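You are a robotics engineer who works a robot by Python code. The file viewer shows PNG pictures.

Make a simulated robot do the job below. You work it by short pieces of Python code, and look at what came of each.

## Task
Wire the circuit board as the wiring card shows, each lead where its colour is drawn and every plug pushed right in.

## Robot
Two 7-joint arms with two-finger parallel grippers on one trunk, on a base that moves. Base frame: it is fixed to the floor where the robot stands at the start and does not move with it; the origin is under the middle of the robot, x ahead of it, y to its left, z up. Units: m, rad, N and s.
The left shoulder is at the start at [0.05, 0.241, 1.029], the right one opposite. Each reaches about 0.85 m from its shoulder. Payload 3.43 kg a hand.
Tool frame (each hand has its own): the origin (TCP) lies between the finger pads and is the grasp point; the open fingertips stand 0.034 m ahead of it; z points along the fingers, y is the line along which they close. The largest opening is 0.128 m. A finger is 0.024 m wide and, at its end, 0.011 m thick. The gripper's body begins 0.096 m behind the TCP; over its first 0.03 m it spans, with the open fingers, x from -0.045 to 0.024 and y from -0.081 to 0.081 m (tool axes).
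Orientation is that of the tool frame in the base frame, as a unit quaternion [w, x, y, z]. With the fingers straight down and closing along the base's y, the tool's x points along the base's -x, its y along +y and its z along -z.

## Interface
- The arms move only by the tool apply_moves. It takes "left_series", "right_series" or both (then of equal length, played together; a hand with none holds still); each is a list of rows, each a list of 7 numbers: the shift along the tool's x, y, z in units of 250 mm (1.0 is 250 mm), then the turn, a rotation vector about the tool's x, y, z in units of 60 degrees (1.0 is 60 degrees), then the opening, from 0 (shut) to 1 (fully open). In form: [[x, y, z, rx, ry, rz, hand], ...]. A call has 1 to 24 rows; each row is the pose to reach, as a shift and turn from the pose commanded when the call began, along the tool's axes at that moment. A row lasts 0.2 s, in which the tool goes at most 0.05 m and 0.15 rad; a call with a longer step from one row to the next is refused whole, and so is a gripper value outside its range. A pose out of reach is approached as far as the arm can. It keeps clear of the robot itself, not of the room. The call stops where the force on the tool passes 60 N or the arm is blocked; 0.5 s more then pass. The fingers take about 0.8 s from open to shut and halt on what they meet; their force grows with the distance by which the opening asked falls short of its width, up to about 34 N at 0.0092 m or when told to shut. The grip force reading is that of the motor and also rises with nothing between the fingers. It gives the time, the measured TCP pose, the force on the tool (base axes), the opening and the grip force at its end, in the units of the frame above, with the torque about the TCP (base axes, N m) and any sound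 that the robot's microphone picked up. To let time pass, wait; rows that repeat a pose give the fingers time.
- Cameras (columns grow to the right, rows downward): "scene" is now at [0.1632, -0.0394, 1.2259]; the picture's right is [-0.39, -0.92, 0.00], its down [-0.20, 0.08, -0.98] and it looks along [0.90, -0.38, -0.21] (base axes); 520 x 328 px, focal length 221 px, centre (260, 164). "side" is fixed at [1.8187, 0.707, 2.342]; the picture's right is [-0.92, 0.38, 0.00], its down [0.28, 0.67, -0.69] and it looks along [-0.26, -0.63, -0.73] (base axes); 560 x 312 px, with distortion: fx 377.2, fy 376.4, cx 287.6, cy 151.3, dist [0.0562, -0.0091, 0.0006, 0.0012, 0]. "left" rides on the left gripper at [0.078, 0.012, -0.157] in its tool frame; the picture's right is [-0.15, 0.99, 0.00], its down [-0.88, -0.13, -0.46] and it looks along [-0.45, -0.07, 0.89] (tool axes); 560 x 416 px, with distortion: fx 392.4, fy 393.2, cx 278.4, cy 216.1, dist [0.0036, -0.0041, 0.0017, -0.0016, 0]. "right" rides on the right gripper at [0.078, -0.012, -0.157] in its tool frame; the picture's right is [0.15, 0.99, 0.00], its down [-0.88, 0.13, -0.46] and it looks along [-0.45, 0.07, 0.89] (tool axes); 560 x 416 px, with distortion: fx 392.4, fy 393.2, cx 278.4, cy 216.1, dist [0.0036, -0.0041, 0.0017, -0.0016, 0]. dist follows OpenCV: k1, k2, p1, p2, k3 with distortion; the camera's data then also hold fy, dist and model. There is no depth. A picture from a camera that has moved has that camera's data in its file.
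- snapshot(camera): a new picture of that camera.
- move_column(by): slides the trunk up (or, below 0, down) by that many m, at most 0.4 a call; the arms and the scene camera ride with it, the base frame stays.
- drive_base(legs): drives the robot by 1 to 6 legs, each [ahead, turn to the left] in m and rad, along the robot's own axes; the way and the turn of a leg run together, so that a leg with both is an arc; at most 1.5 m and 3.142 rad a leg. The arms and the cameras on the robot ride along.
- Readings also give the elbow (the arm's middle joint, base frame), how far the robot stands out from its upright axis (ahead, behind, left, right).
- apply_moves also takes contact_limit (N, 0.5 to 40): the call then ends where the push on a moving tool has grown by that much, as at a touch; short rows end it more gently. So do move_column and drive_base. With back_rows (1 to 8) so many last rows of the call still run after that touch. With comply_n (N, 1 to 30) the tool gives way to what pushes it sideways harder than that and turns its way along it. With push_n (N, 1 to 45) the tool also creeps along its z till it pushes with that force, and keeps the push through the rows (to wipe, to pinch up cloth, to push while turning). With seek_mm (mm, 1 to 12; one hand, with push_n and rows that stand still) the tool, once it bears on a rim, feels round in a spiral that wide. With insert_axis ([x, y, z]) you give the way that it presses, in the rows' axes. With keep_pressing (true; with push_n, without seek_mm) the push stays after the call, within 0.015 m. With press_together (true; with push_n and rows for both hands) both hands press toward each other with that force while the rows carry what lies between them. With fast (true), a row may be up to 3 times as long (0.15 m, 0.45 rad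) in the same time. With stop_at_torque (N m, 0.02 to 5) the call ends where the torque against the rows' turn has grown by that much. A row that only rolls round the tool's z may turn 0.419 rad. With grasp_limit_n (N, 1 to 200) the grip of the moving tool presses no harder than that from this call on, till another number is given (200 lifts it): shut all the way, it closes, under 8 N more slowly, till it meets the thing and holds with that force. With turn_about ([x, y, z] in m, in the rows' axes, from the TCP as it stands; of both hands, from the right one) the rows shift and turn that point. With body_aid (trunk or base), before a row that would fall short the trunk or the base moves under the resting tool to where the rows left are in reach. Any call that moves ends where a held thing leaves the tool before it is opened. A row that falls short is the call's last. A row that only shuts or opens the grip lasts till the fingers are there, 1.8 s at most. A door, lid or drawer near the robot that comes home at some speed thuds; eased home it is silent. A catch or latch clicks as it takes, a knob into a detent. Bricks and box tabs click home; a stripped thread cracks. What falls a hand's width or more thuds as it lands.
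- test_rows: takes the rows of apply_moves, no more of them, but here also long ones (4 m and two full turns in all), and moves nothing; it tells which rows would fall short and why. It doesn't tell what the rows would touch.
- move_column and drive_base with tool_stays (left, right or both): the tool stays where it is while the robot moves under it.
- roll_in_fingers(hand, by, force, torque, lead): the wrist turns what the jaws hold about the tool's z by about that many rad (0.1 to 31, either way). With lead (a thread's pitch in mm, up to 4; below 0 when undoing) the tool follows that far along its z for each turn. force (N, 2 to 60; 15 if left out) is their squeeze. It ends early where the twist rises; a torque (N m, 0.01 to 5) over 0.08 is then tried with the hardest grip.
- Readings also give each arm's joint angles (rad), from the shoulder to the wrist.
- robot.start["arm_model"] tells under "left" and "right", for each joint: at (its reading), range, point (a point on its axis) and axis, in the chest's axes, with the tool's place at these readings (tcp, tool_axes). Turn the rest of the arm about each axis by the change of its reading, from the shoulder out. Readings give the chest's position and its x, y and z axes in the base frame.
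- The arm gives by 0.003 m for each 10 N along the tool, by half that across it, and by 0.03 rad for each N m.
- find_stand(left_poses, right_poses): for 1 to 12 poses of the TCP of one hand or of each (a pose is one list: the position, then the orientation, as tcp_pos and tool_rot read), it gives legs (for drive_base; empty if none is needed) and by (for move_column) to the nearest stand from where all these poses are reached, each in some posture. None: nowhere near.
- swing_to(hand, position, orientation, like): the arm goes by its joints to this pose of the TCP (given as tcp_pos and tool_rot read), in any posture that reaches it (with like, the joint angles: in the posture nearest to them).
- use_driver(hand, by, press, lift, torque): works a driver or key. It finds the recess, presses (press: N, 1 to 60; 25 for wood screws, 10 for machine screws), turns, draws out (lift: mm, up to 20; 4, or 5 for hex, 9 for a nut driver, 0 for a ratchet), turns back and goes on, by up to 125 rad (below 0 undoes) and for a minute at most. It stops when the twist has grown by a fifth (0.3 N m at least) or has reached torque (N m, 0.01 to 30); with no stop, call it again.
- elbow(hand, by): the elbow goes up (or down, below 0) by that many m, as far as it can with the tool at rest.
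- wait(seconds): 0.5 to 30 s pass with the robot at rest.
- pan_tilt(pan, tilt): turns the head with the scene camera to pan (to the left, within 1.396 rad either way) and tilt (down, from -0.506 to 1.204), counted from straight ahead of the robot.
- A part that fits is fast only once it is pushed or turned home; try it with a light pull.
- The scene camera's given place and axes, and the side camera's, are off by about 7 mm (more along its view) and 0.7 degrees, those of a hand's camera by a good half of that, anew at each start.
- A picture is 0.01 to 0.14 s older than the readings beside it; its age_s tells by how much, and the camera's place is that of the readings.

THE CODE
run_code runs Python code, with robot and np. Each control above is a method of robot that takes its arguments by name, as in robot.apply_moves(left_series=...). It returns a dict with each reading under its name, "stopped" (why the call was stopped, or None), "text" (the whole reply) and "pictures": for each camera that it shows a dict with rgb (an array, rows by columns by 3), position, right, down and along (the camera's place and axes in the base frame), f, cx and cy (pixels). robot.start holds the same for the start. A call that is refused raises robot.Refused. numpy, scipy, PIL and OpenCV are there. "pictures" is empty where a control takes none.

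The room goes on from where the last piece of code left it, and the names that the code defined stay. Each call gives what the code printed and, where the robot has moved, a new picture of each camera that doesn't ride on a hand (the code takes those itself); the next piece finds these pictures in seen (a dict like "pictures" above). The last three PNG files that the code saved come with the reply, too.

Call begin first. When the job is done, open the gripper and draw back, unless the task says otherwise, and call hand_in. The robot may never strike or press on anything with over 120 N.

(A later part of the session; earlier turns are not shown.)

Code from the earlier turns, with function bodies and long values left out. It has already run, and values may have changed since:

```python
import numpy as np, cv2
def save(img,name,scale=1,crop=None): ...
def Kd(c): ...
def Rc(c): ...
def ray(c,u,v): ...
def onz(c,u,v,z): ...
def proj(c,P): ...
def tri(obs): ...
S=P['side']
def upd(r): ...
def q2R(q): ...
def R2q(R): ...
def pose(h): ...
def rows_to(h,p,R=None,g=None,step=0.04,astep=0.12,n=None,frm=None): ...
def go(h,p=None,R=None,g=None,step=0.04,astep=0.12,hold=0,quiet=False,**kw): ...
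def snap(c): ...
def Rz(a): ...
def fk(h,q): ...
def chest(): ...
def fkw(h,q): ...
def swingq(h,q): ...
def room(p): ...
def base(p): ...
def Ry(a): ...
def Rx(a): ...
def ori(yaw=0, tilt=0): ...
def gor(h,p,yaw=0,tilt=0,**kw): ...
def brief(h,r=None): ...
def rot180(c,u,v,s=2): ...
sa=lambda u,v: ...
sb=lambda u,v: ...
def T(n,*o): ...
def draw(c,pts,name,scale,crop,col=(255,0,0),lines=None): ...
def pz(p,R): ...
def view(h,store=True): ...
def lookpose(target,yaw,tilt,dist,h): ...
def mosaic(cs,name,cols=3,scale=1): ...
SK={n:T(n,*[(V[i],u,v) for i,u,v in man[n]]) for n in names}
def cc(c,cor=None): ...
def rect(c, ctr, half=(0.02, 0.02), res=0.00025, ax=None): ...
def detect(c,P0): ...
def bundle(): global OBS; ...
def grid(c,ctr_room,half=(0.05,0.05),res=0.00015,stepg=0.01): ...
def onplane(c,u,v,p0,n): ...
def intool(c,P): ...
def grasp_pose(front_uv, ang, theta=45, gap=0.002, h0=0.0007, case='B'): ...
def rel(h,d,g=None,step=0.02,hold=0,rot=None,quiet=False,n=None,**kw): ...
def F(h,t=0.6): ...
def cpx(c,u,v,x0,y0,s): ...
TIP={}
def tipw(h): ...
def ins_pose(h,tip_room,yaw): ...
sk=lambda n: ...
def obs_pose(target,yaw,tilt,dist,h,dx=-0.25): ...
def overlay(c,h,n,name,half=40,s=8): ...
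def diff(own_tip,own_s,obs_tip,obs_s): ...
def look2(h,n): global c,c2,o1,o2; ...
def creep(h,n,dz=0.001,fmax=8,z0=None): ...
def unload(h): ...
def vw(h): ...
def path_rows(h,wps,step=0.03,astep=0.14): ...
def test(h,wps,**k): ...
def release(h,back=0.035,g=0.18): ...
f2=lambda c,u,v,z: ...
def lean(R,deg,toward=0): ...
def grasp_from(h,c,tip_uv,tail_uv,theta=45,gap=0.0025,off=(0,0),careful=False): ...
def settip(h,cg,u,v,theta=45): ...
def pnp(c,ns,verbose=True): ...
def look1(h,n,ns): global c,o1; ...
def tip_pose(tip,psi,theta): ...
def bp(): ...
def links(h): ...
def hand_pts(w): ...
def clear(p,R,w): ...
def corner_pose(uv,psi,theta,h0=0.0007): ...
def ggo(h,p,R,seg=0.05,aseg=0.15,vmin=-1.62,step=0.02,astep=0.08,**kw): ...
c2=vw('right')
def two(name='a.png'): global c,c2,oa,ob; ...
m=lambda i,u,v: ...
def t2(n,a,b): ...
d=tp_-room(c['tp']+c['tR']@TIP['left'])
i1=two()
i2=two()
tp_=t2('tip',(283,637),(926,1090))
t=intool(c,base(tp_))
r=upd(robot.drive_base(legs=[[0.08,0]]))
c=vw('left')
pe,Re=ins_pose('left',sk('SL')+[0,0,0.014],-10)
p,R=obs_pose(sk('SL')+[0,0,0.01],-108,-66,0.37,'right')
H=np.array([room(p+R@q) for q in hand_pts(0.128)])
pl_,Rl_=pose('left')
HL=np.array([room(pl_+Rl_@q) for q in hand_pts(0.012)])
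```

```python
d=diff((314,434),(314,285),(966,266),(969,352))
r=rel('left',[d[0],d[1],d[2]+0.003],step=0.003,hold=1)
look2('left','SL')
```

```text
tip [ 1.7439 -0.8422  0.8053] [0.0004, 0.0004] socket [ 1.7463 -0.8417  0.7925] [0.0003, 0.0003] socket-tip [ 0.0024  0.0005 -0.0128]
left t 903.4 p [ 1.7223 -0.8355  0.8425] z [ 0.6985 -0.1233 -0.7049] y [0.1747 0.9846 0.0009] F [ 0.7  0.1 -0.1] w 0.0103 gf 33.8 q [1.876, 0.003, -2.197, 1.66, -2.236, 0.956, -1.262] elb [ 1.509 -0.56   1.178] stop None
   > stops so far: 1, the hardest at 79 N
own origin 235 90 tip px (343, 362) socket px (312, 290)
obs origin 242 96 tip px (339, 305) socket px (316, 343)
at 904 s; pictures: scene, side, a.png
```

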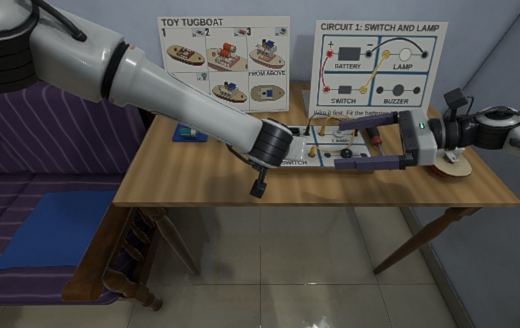

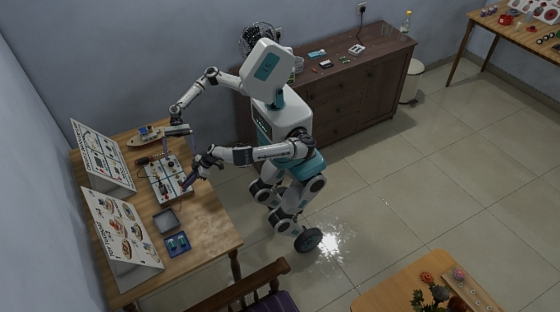

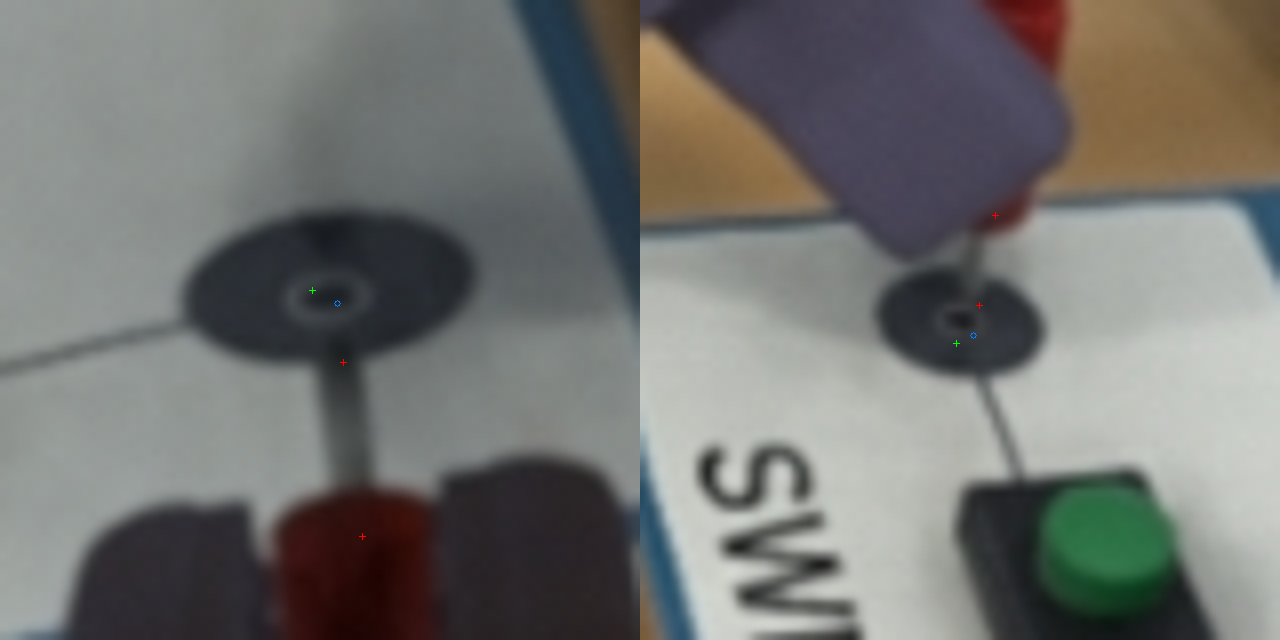

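```python
d=diff((338,338),(328,297),(967,298),(961,320))
r=rel('left',[d[0]*0.8,d[1],0],hold=1,quiet=True)
creep('left',11,0.001,4)
print('--')
if tipw('left')[0][2]<0.7865: creep('left',20,0.001,15)
look2('left','SL')
```

```text
tip [ 1.7473 -0.8397  0.7934] [0.0008, 0.0008] socket [ 1.7469 -0.84    0.7904] [0.0008, 0.0008] socket-tip [-0.0004 -0.0003 -0.003 ]
0 [ 1.7489 -0.8403  0.7908] [ 0.1 -0.8 -0.7] [0.01, 0.01, 0.0] 0.0103 [] None
1 [ 1.7479 -0.8403  0.79  ] [-0.3 -0.3 -0.3] [-0.01, 0.02, -0.03] 0.0103 [] None
2 [ 1.7484 -0.8404  0.7887] [ 0.4 -0.4 -0.3] [-0.03, 0.01, 0.01] 0.0103 [] None
3 [ 1.749  -0.8406  0.7877] [ 0.2 -0.8 -0.5] [0.01, -0.02, 0.02] 0.0103 [] None
4 [ 1.7488 -0.8407  0.7876] [-0.7 -0.   0. ] [-0.01, 0.0, 0.0] 0.0103 [] None
5 [ 1.748  -0.8399  0.7862] [-0.3  0.5  0.1] [0.06, 0.03, 0.03] 0.0103 [] None
6 [ 1.7479 -0.8395  0.787 ] [ 0.4 -0.4  1.2] [-0.01, -0.01, 0.01] 0.0103 [] None
7 [ 1.7475 -0.84    0.786 ] [0.4 0.9 2.4] [0.05, -0.04, 0.02] 0.0103 [] None
8 [ 1.7495 -0.8399  0.7839] [-1.5  2.8  2.9] [0.11, -0.03, 0.04] 0.0103 [] None
9 [ 1.7494 -0.8399  0.7838] [-0.7  1.9  2.5] [0.12, -0.06, 0.04] 0.0103 [] None
10 [ 1.747  -0.8405  0.7817] [0.3 2.3 0.9] [0.11, -0.01, 0.07] 0.0103 [] None
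--
0 [ 1.7471 -0.8404  0.7815] [-0.8  2.2  2.8] [0.11, -0.02, 0.1] 0.0103 [] None
1 [ 1.7481 -0.8399  0.7815] [-0.3  2.6  2.7] [0.1, -0.03, 0.05] 0.0103 [] None
2 [ 1.7481 -0.8399  0.7813] [-0.1  2.9  4.6] [0.11, -0.09, 0.07] 0.0103 [] None
3 [ 1.7479 -0.8393  0.7807] [-0.6  2.6  5.4] [0.11, -0.07, 0.09] 0.0103 [] None
4 [ 1.7479 -0.8395  0.7803] [-3.7  4.5  7.2] [0.15, -0.03, 0.09] 0.0103 [] None
5 [ 1.7476 -0.84    0.7794] [-2.2  2.7  7.2] [0.11, -0.05, 0.08] 0.0103 [] None
6 [ 1.7476 -0.8399  0.7792] [-2.1  3.1  8.3] [0.13, -0.09, 0.03] 0.0103 [] None
7 [ 1.7473 -0.8401  0.7768] [-1.8  2.   5.9] [0.1, -0.08, 0.03] 0.0103 [] None
8 [ 1.7487 -0.8396  0.7767] [-1.2  2.   5.3] [0.12, -0.1, 0.02] 0.0103 [] None
9 [ 1.7489 -0.8407  0.7764] [-0.8  1.4  5.3] [0.06, -0.13, 0.1] 0.0103 [] None
10 [ 1.7489 -0.8409  0.7761] [-1.6  2.2  7. ] [0.11, -0.1, 0.04] 0.0103 [] None
11 [ 1.7491 -0.8408  0.7761] [-1.5  2.3  8.7] [0.07, -0.11, 0.05] 0.0103 [] None
12 [ 1.7491 -0.8408  0.7762] [-2.3  3.4 10.7] [0.07, -0.13, 0.09] 0.0103 [] None
13 [ 1.7491 -0.8408  0.7762] [-4.   3.4 12. ] [0.13, -0.09, 0.08] 0.0103 [] None
14 [ 1.7491 -0.8409  0.7761] [-2.9  5.2 13.9] [0.17, -0.13, 0.09] 0.0103 [] None
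15 [ 1.7491 -0.8409  0.7761] [-5.6  4.4 17.2] [0.15, -0.12, 0.14] 0.0103 [] None
own origin 238 103 tip px (326, 247) socket px (327, 407)
obs origin 242 104 tip px (329, 363) socket px (324, 284)
at 925 s; pictures: scene, side, a.png
```

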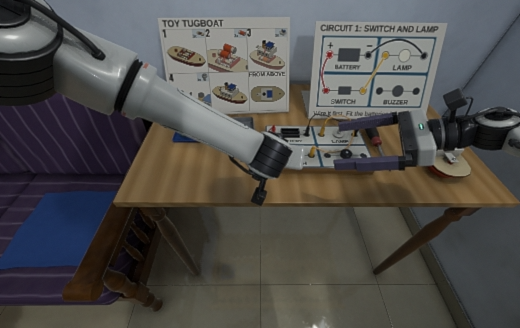

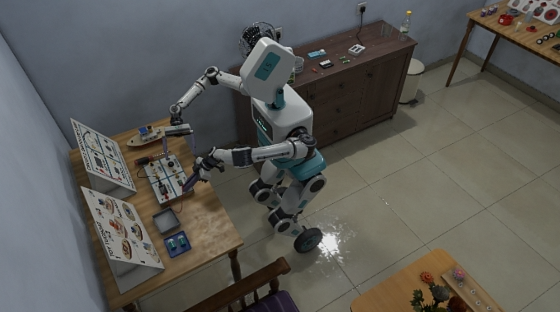

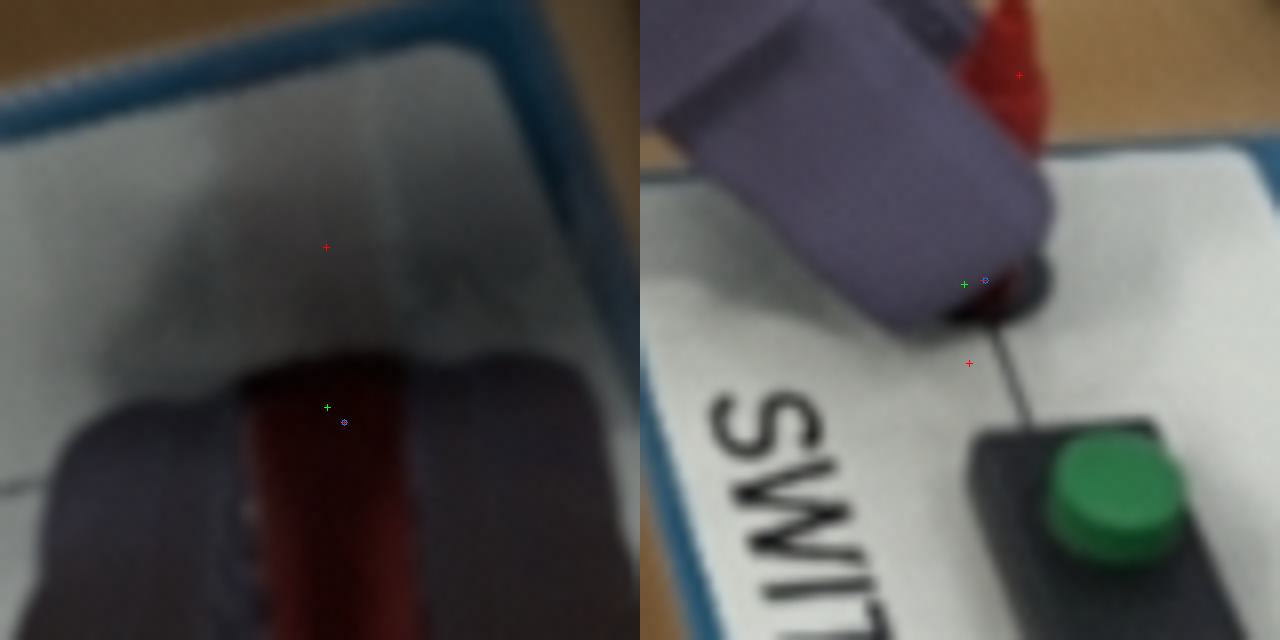

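```python
release('left',back=0.05,g=0.17)
rel('right',[-0.05,-0.10,0.12],step=0.02,quiet=True)
rel('left',[-0.04,0,0.02],quiet=True)
INS=[]
gor('left',[1.655,-0.86,0.875],0,48,g=0.9,step=0.02,quiet=True);INS.append(vw('left'))
gor('left',[1.60,-0.66,0.97],0,30,step=0.03,quiet=True)
gor('right',[1.62,-1.10,0.98],-40,15,step=0.03,quiet=True)
gor('right',[1.655,-1.02,0.875],0,48,g=0.9,step=0.02,quiet=True);INS.append(vw('right'))
save(np.vstack([np.rot90(x['rgb'],2)[90:416] for x in INS]),'a.png',2)
def side_patch(c,n):
    P_=SK[n]+np.array([0,0,0.018]);v=P_-np.array(c['position']);v[2]=0;v/=np.linalg.norm(v)
    ex=np.cross(v,[0,0,1.]);im,_=rect(c,P_,(0.016,0.03),0.00012,ax=(ex,np.array([0,0,-1.])))
    im=np.ascontiguousarray(np.clip(im*1.5,0,255).astype(np.uint8));cv2.putText(im,n,(5,20),cv2.FONT_HERSHEY_SIMPLEX,0.7,(0,255,255),2);return im
save(np.hstack([side_patch(INS[0],'B+'),side_patch(INS[0],'SL'),side_patch(INS[0],'B-'),side_patch(INS[1],'SR'),side_patch(INS[1],'LL'),side_patch(INS[1],'LR')]),'b.png')
```

```text
unload [ 1.749  -0.8407  0.776 ] [-2.1212  4.0173  9.    ]
unload [ 1.7489 -0.8411  0.776 ] [-0.1593  2.2125  3.26  ]
unload [ 1.7491 -0.841   0.776 ] [-0.3188  1.861   0.68  ]
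left t 930.6 p [ 1.6867 -0.8295  0.8607] z [ 0.6986 -0.1229 -0.7049] y [ 0.17    0.9854 -0.0032] F [ 0.  -0.5 -0.6] w 0.0211 gf 0.0 q [1.937, 0.03, -2.173, 1.815, -2.241, 1.037, -1.176] elb [ 1.503 -0.556  1.202] stop None
   > stops so far: 1, the hardest at 79 N
at 944 s; pictures: scene, side, a.png, b.png
```

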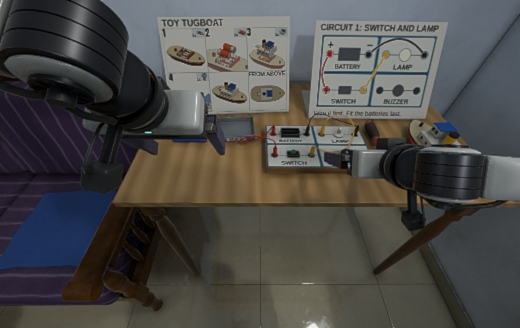

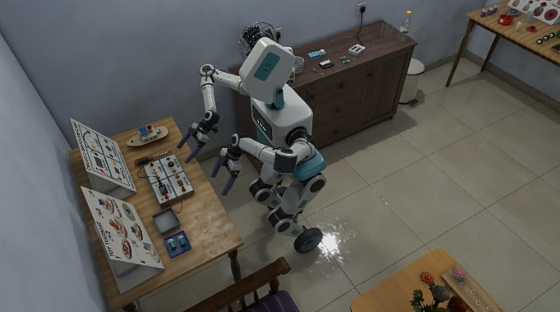

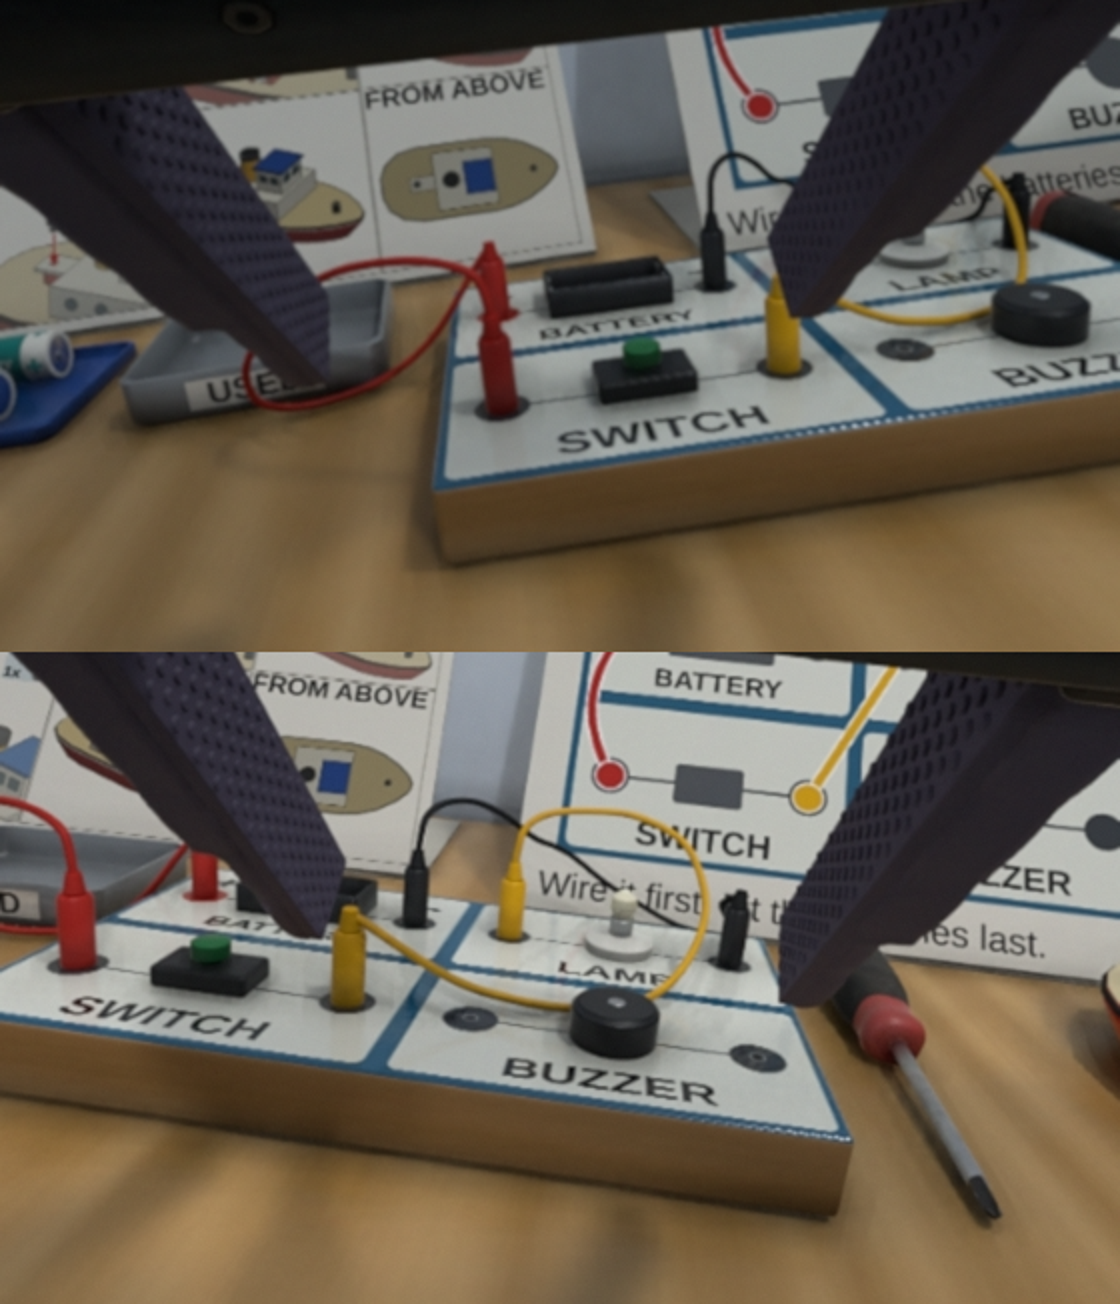

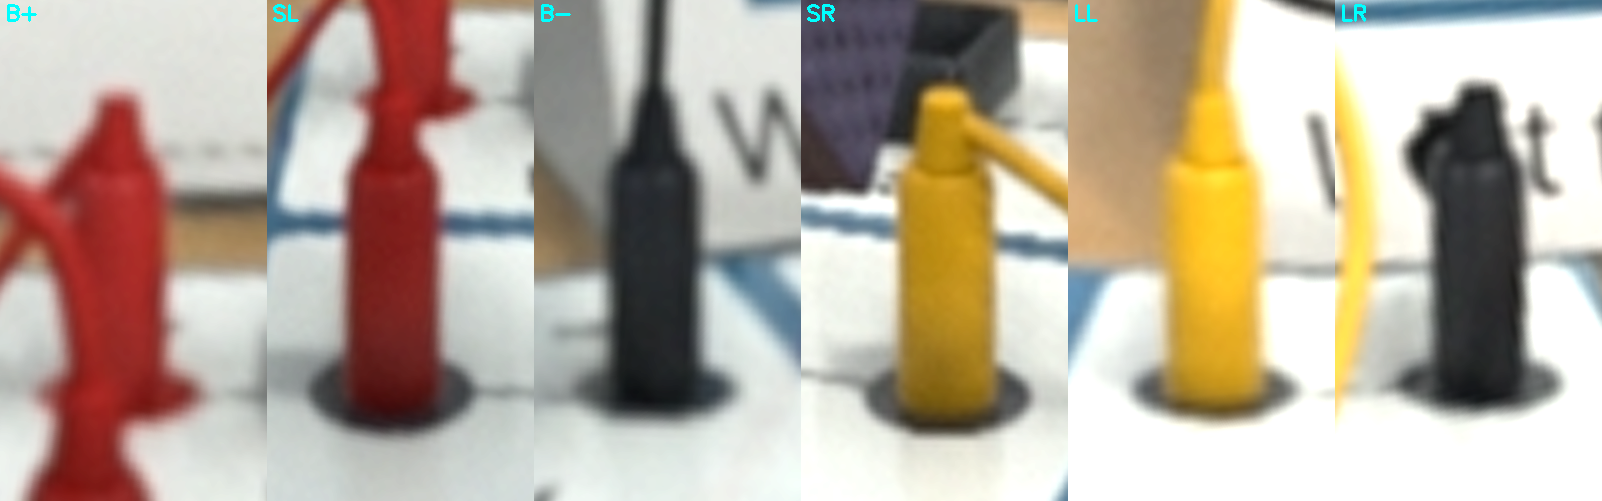

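```python
rel('right',[-0.06,0,0.10],quiet=True)
gor('right',[1.53,-1.10,1.03],0,10,g=1.0,quiet=True)
gor('left',[1.53,-0.50,1.03],0,10,g=1.0,quiet=True)
upd(robot.pan_tilt(pan=-0.25,tilt=0.65))
upd(robot.wait(seconds=2))
brief('left');brief('right')
s=snap('scene');sd=snap('side')
save(s['rgb'],'a.png',3,(60,40,460,280))
save(np.hstack([S['rgb'][100:312,50:270],sd['rgb'][100:312,50:270]]),'b.png',3.5)
save(np.hstack([S['rgb'][0:180,220:430],sd['rgb'][0:180,220:430]]),'c.png',3)
```

```text
left t 951.3 p [ 1.5299 -0.5008  1.0312] z [ 0.1738  0.0022 -0.9848] y [-0.0018  1.      0.0019] F [ 0.5 -0.1  0.3] w 0.1278 gf 0.0 q [2.498, 1.152, -2.023, 2.147, -1.197, 1.625, -2.199] elb [ 1.306 -0.272  1.208] stop None
right t 951.3 p [ 1.5304 -1.1003  1.0305] z [ 0.1719  0.0023 -0.9851] y [-0.0018  1.      0.002 ] F [-0.6  0.9 -1. ] w 0.128 gf 0.0 q [2.124, 1.25, -1.595, 2.122, -1.286, 1.791, -2.241] elb [ 1.309 -1.317  1.16 ] stop None
at 951 s; pictures: scene, side, a.png, b.png, c.png
```

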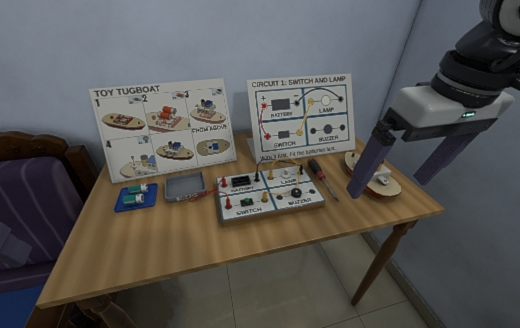

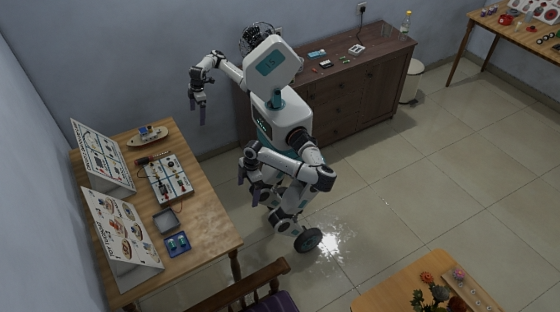

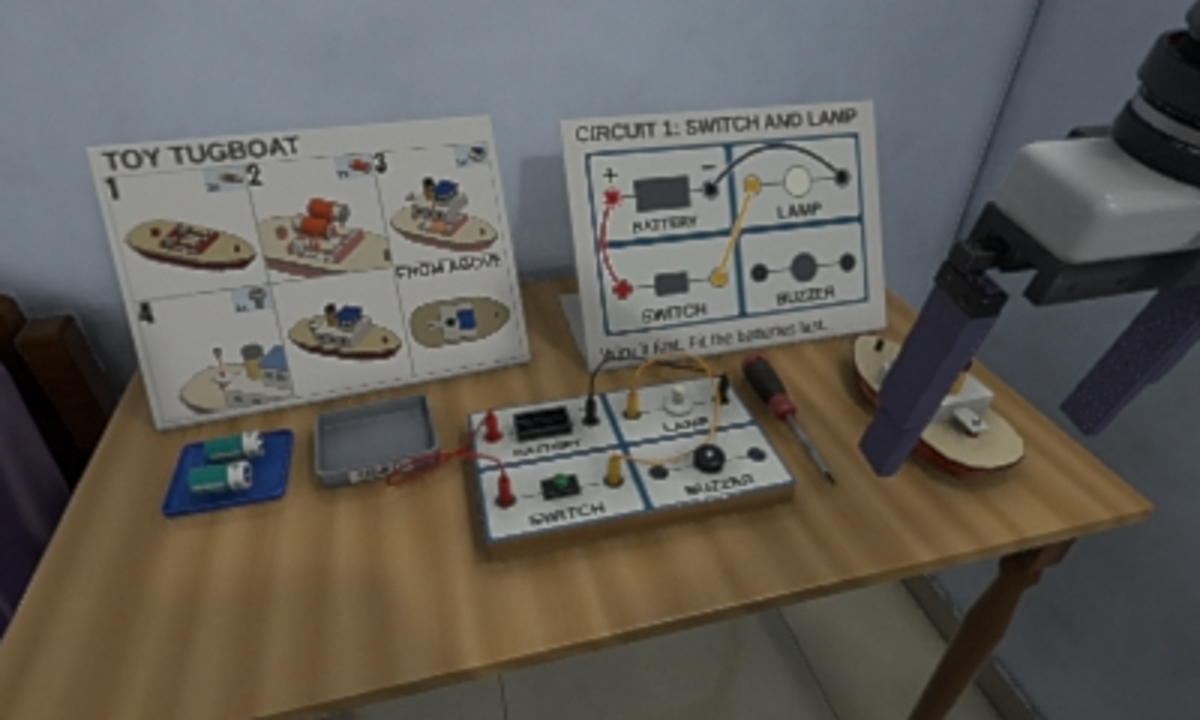

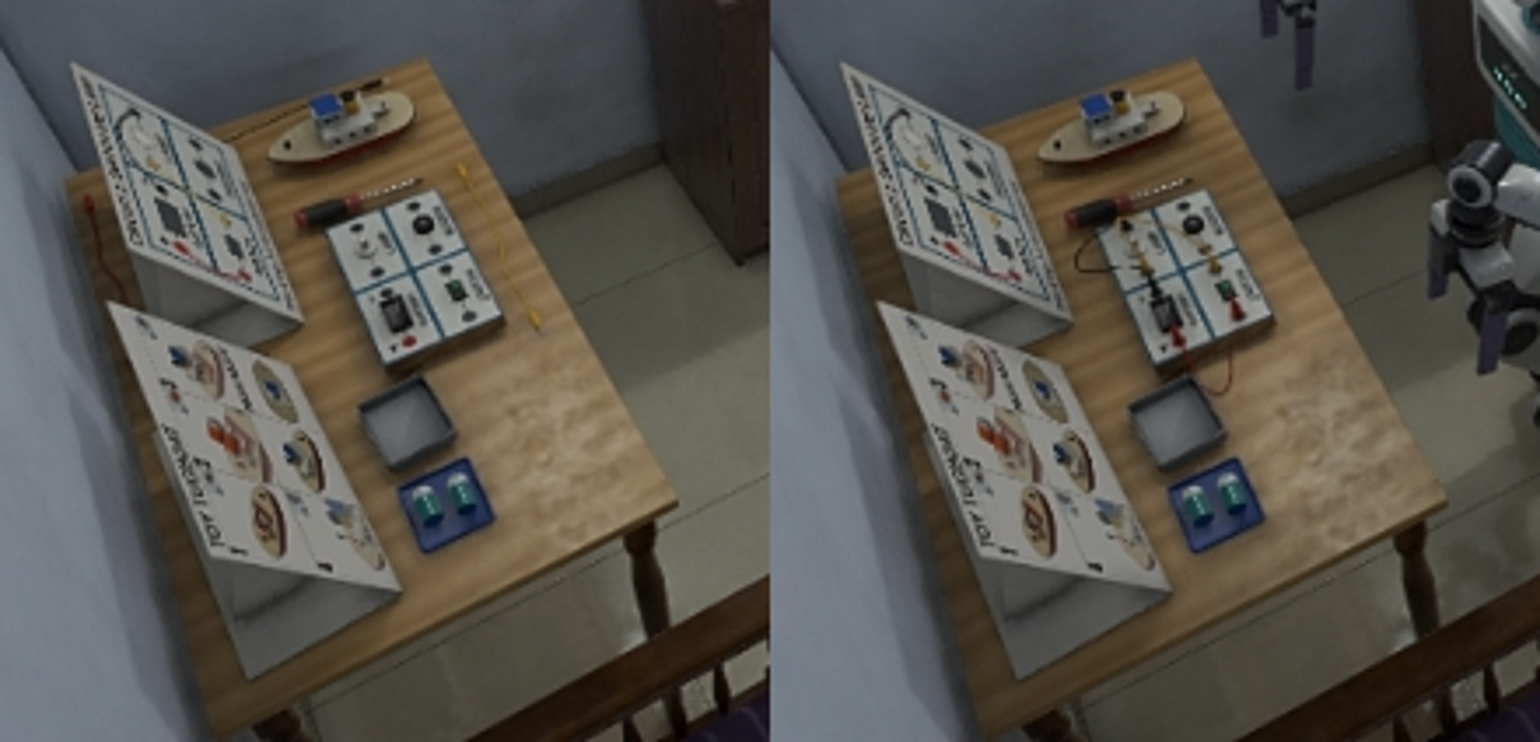

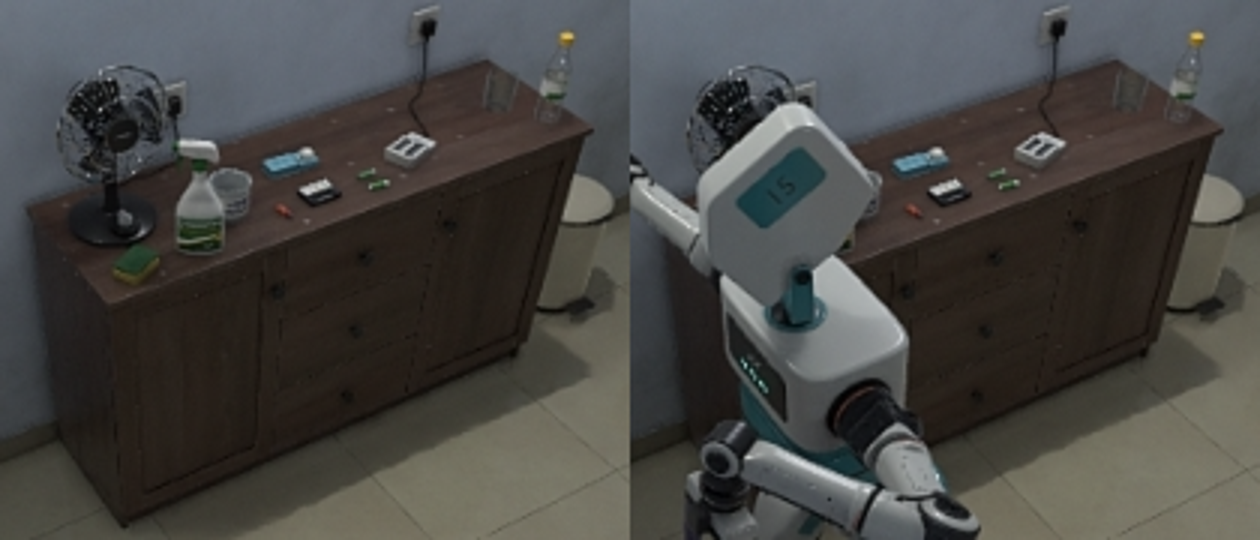

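Request:
hand_in()

```text
Handed in.
```

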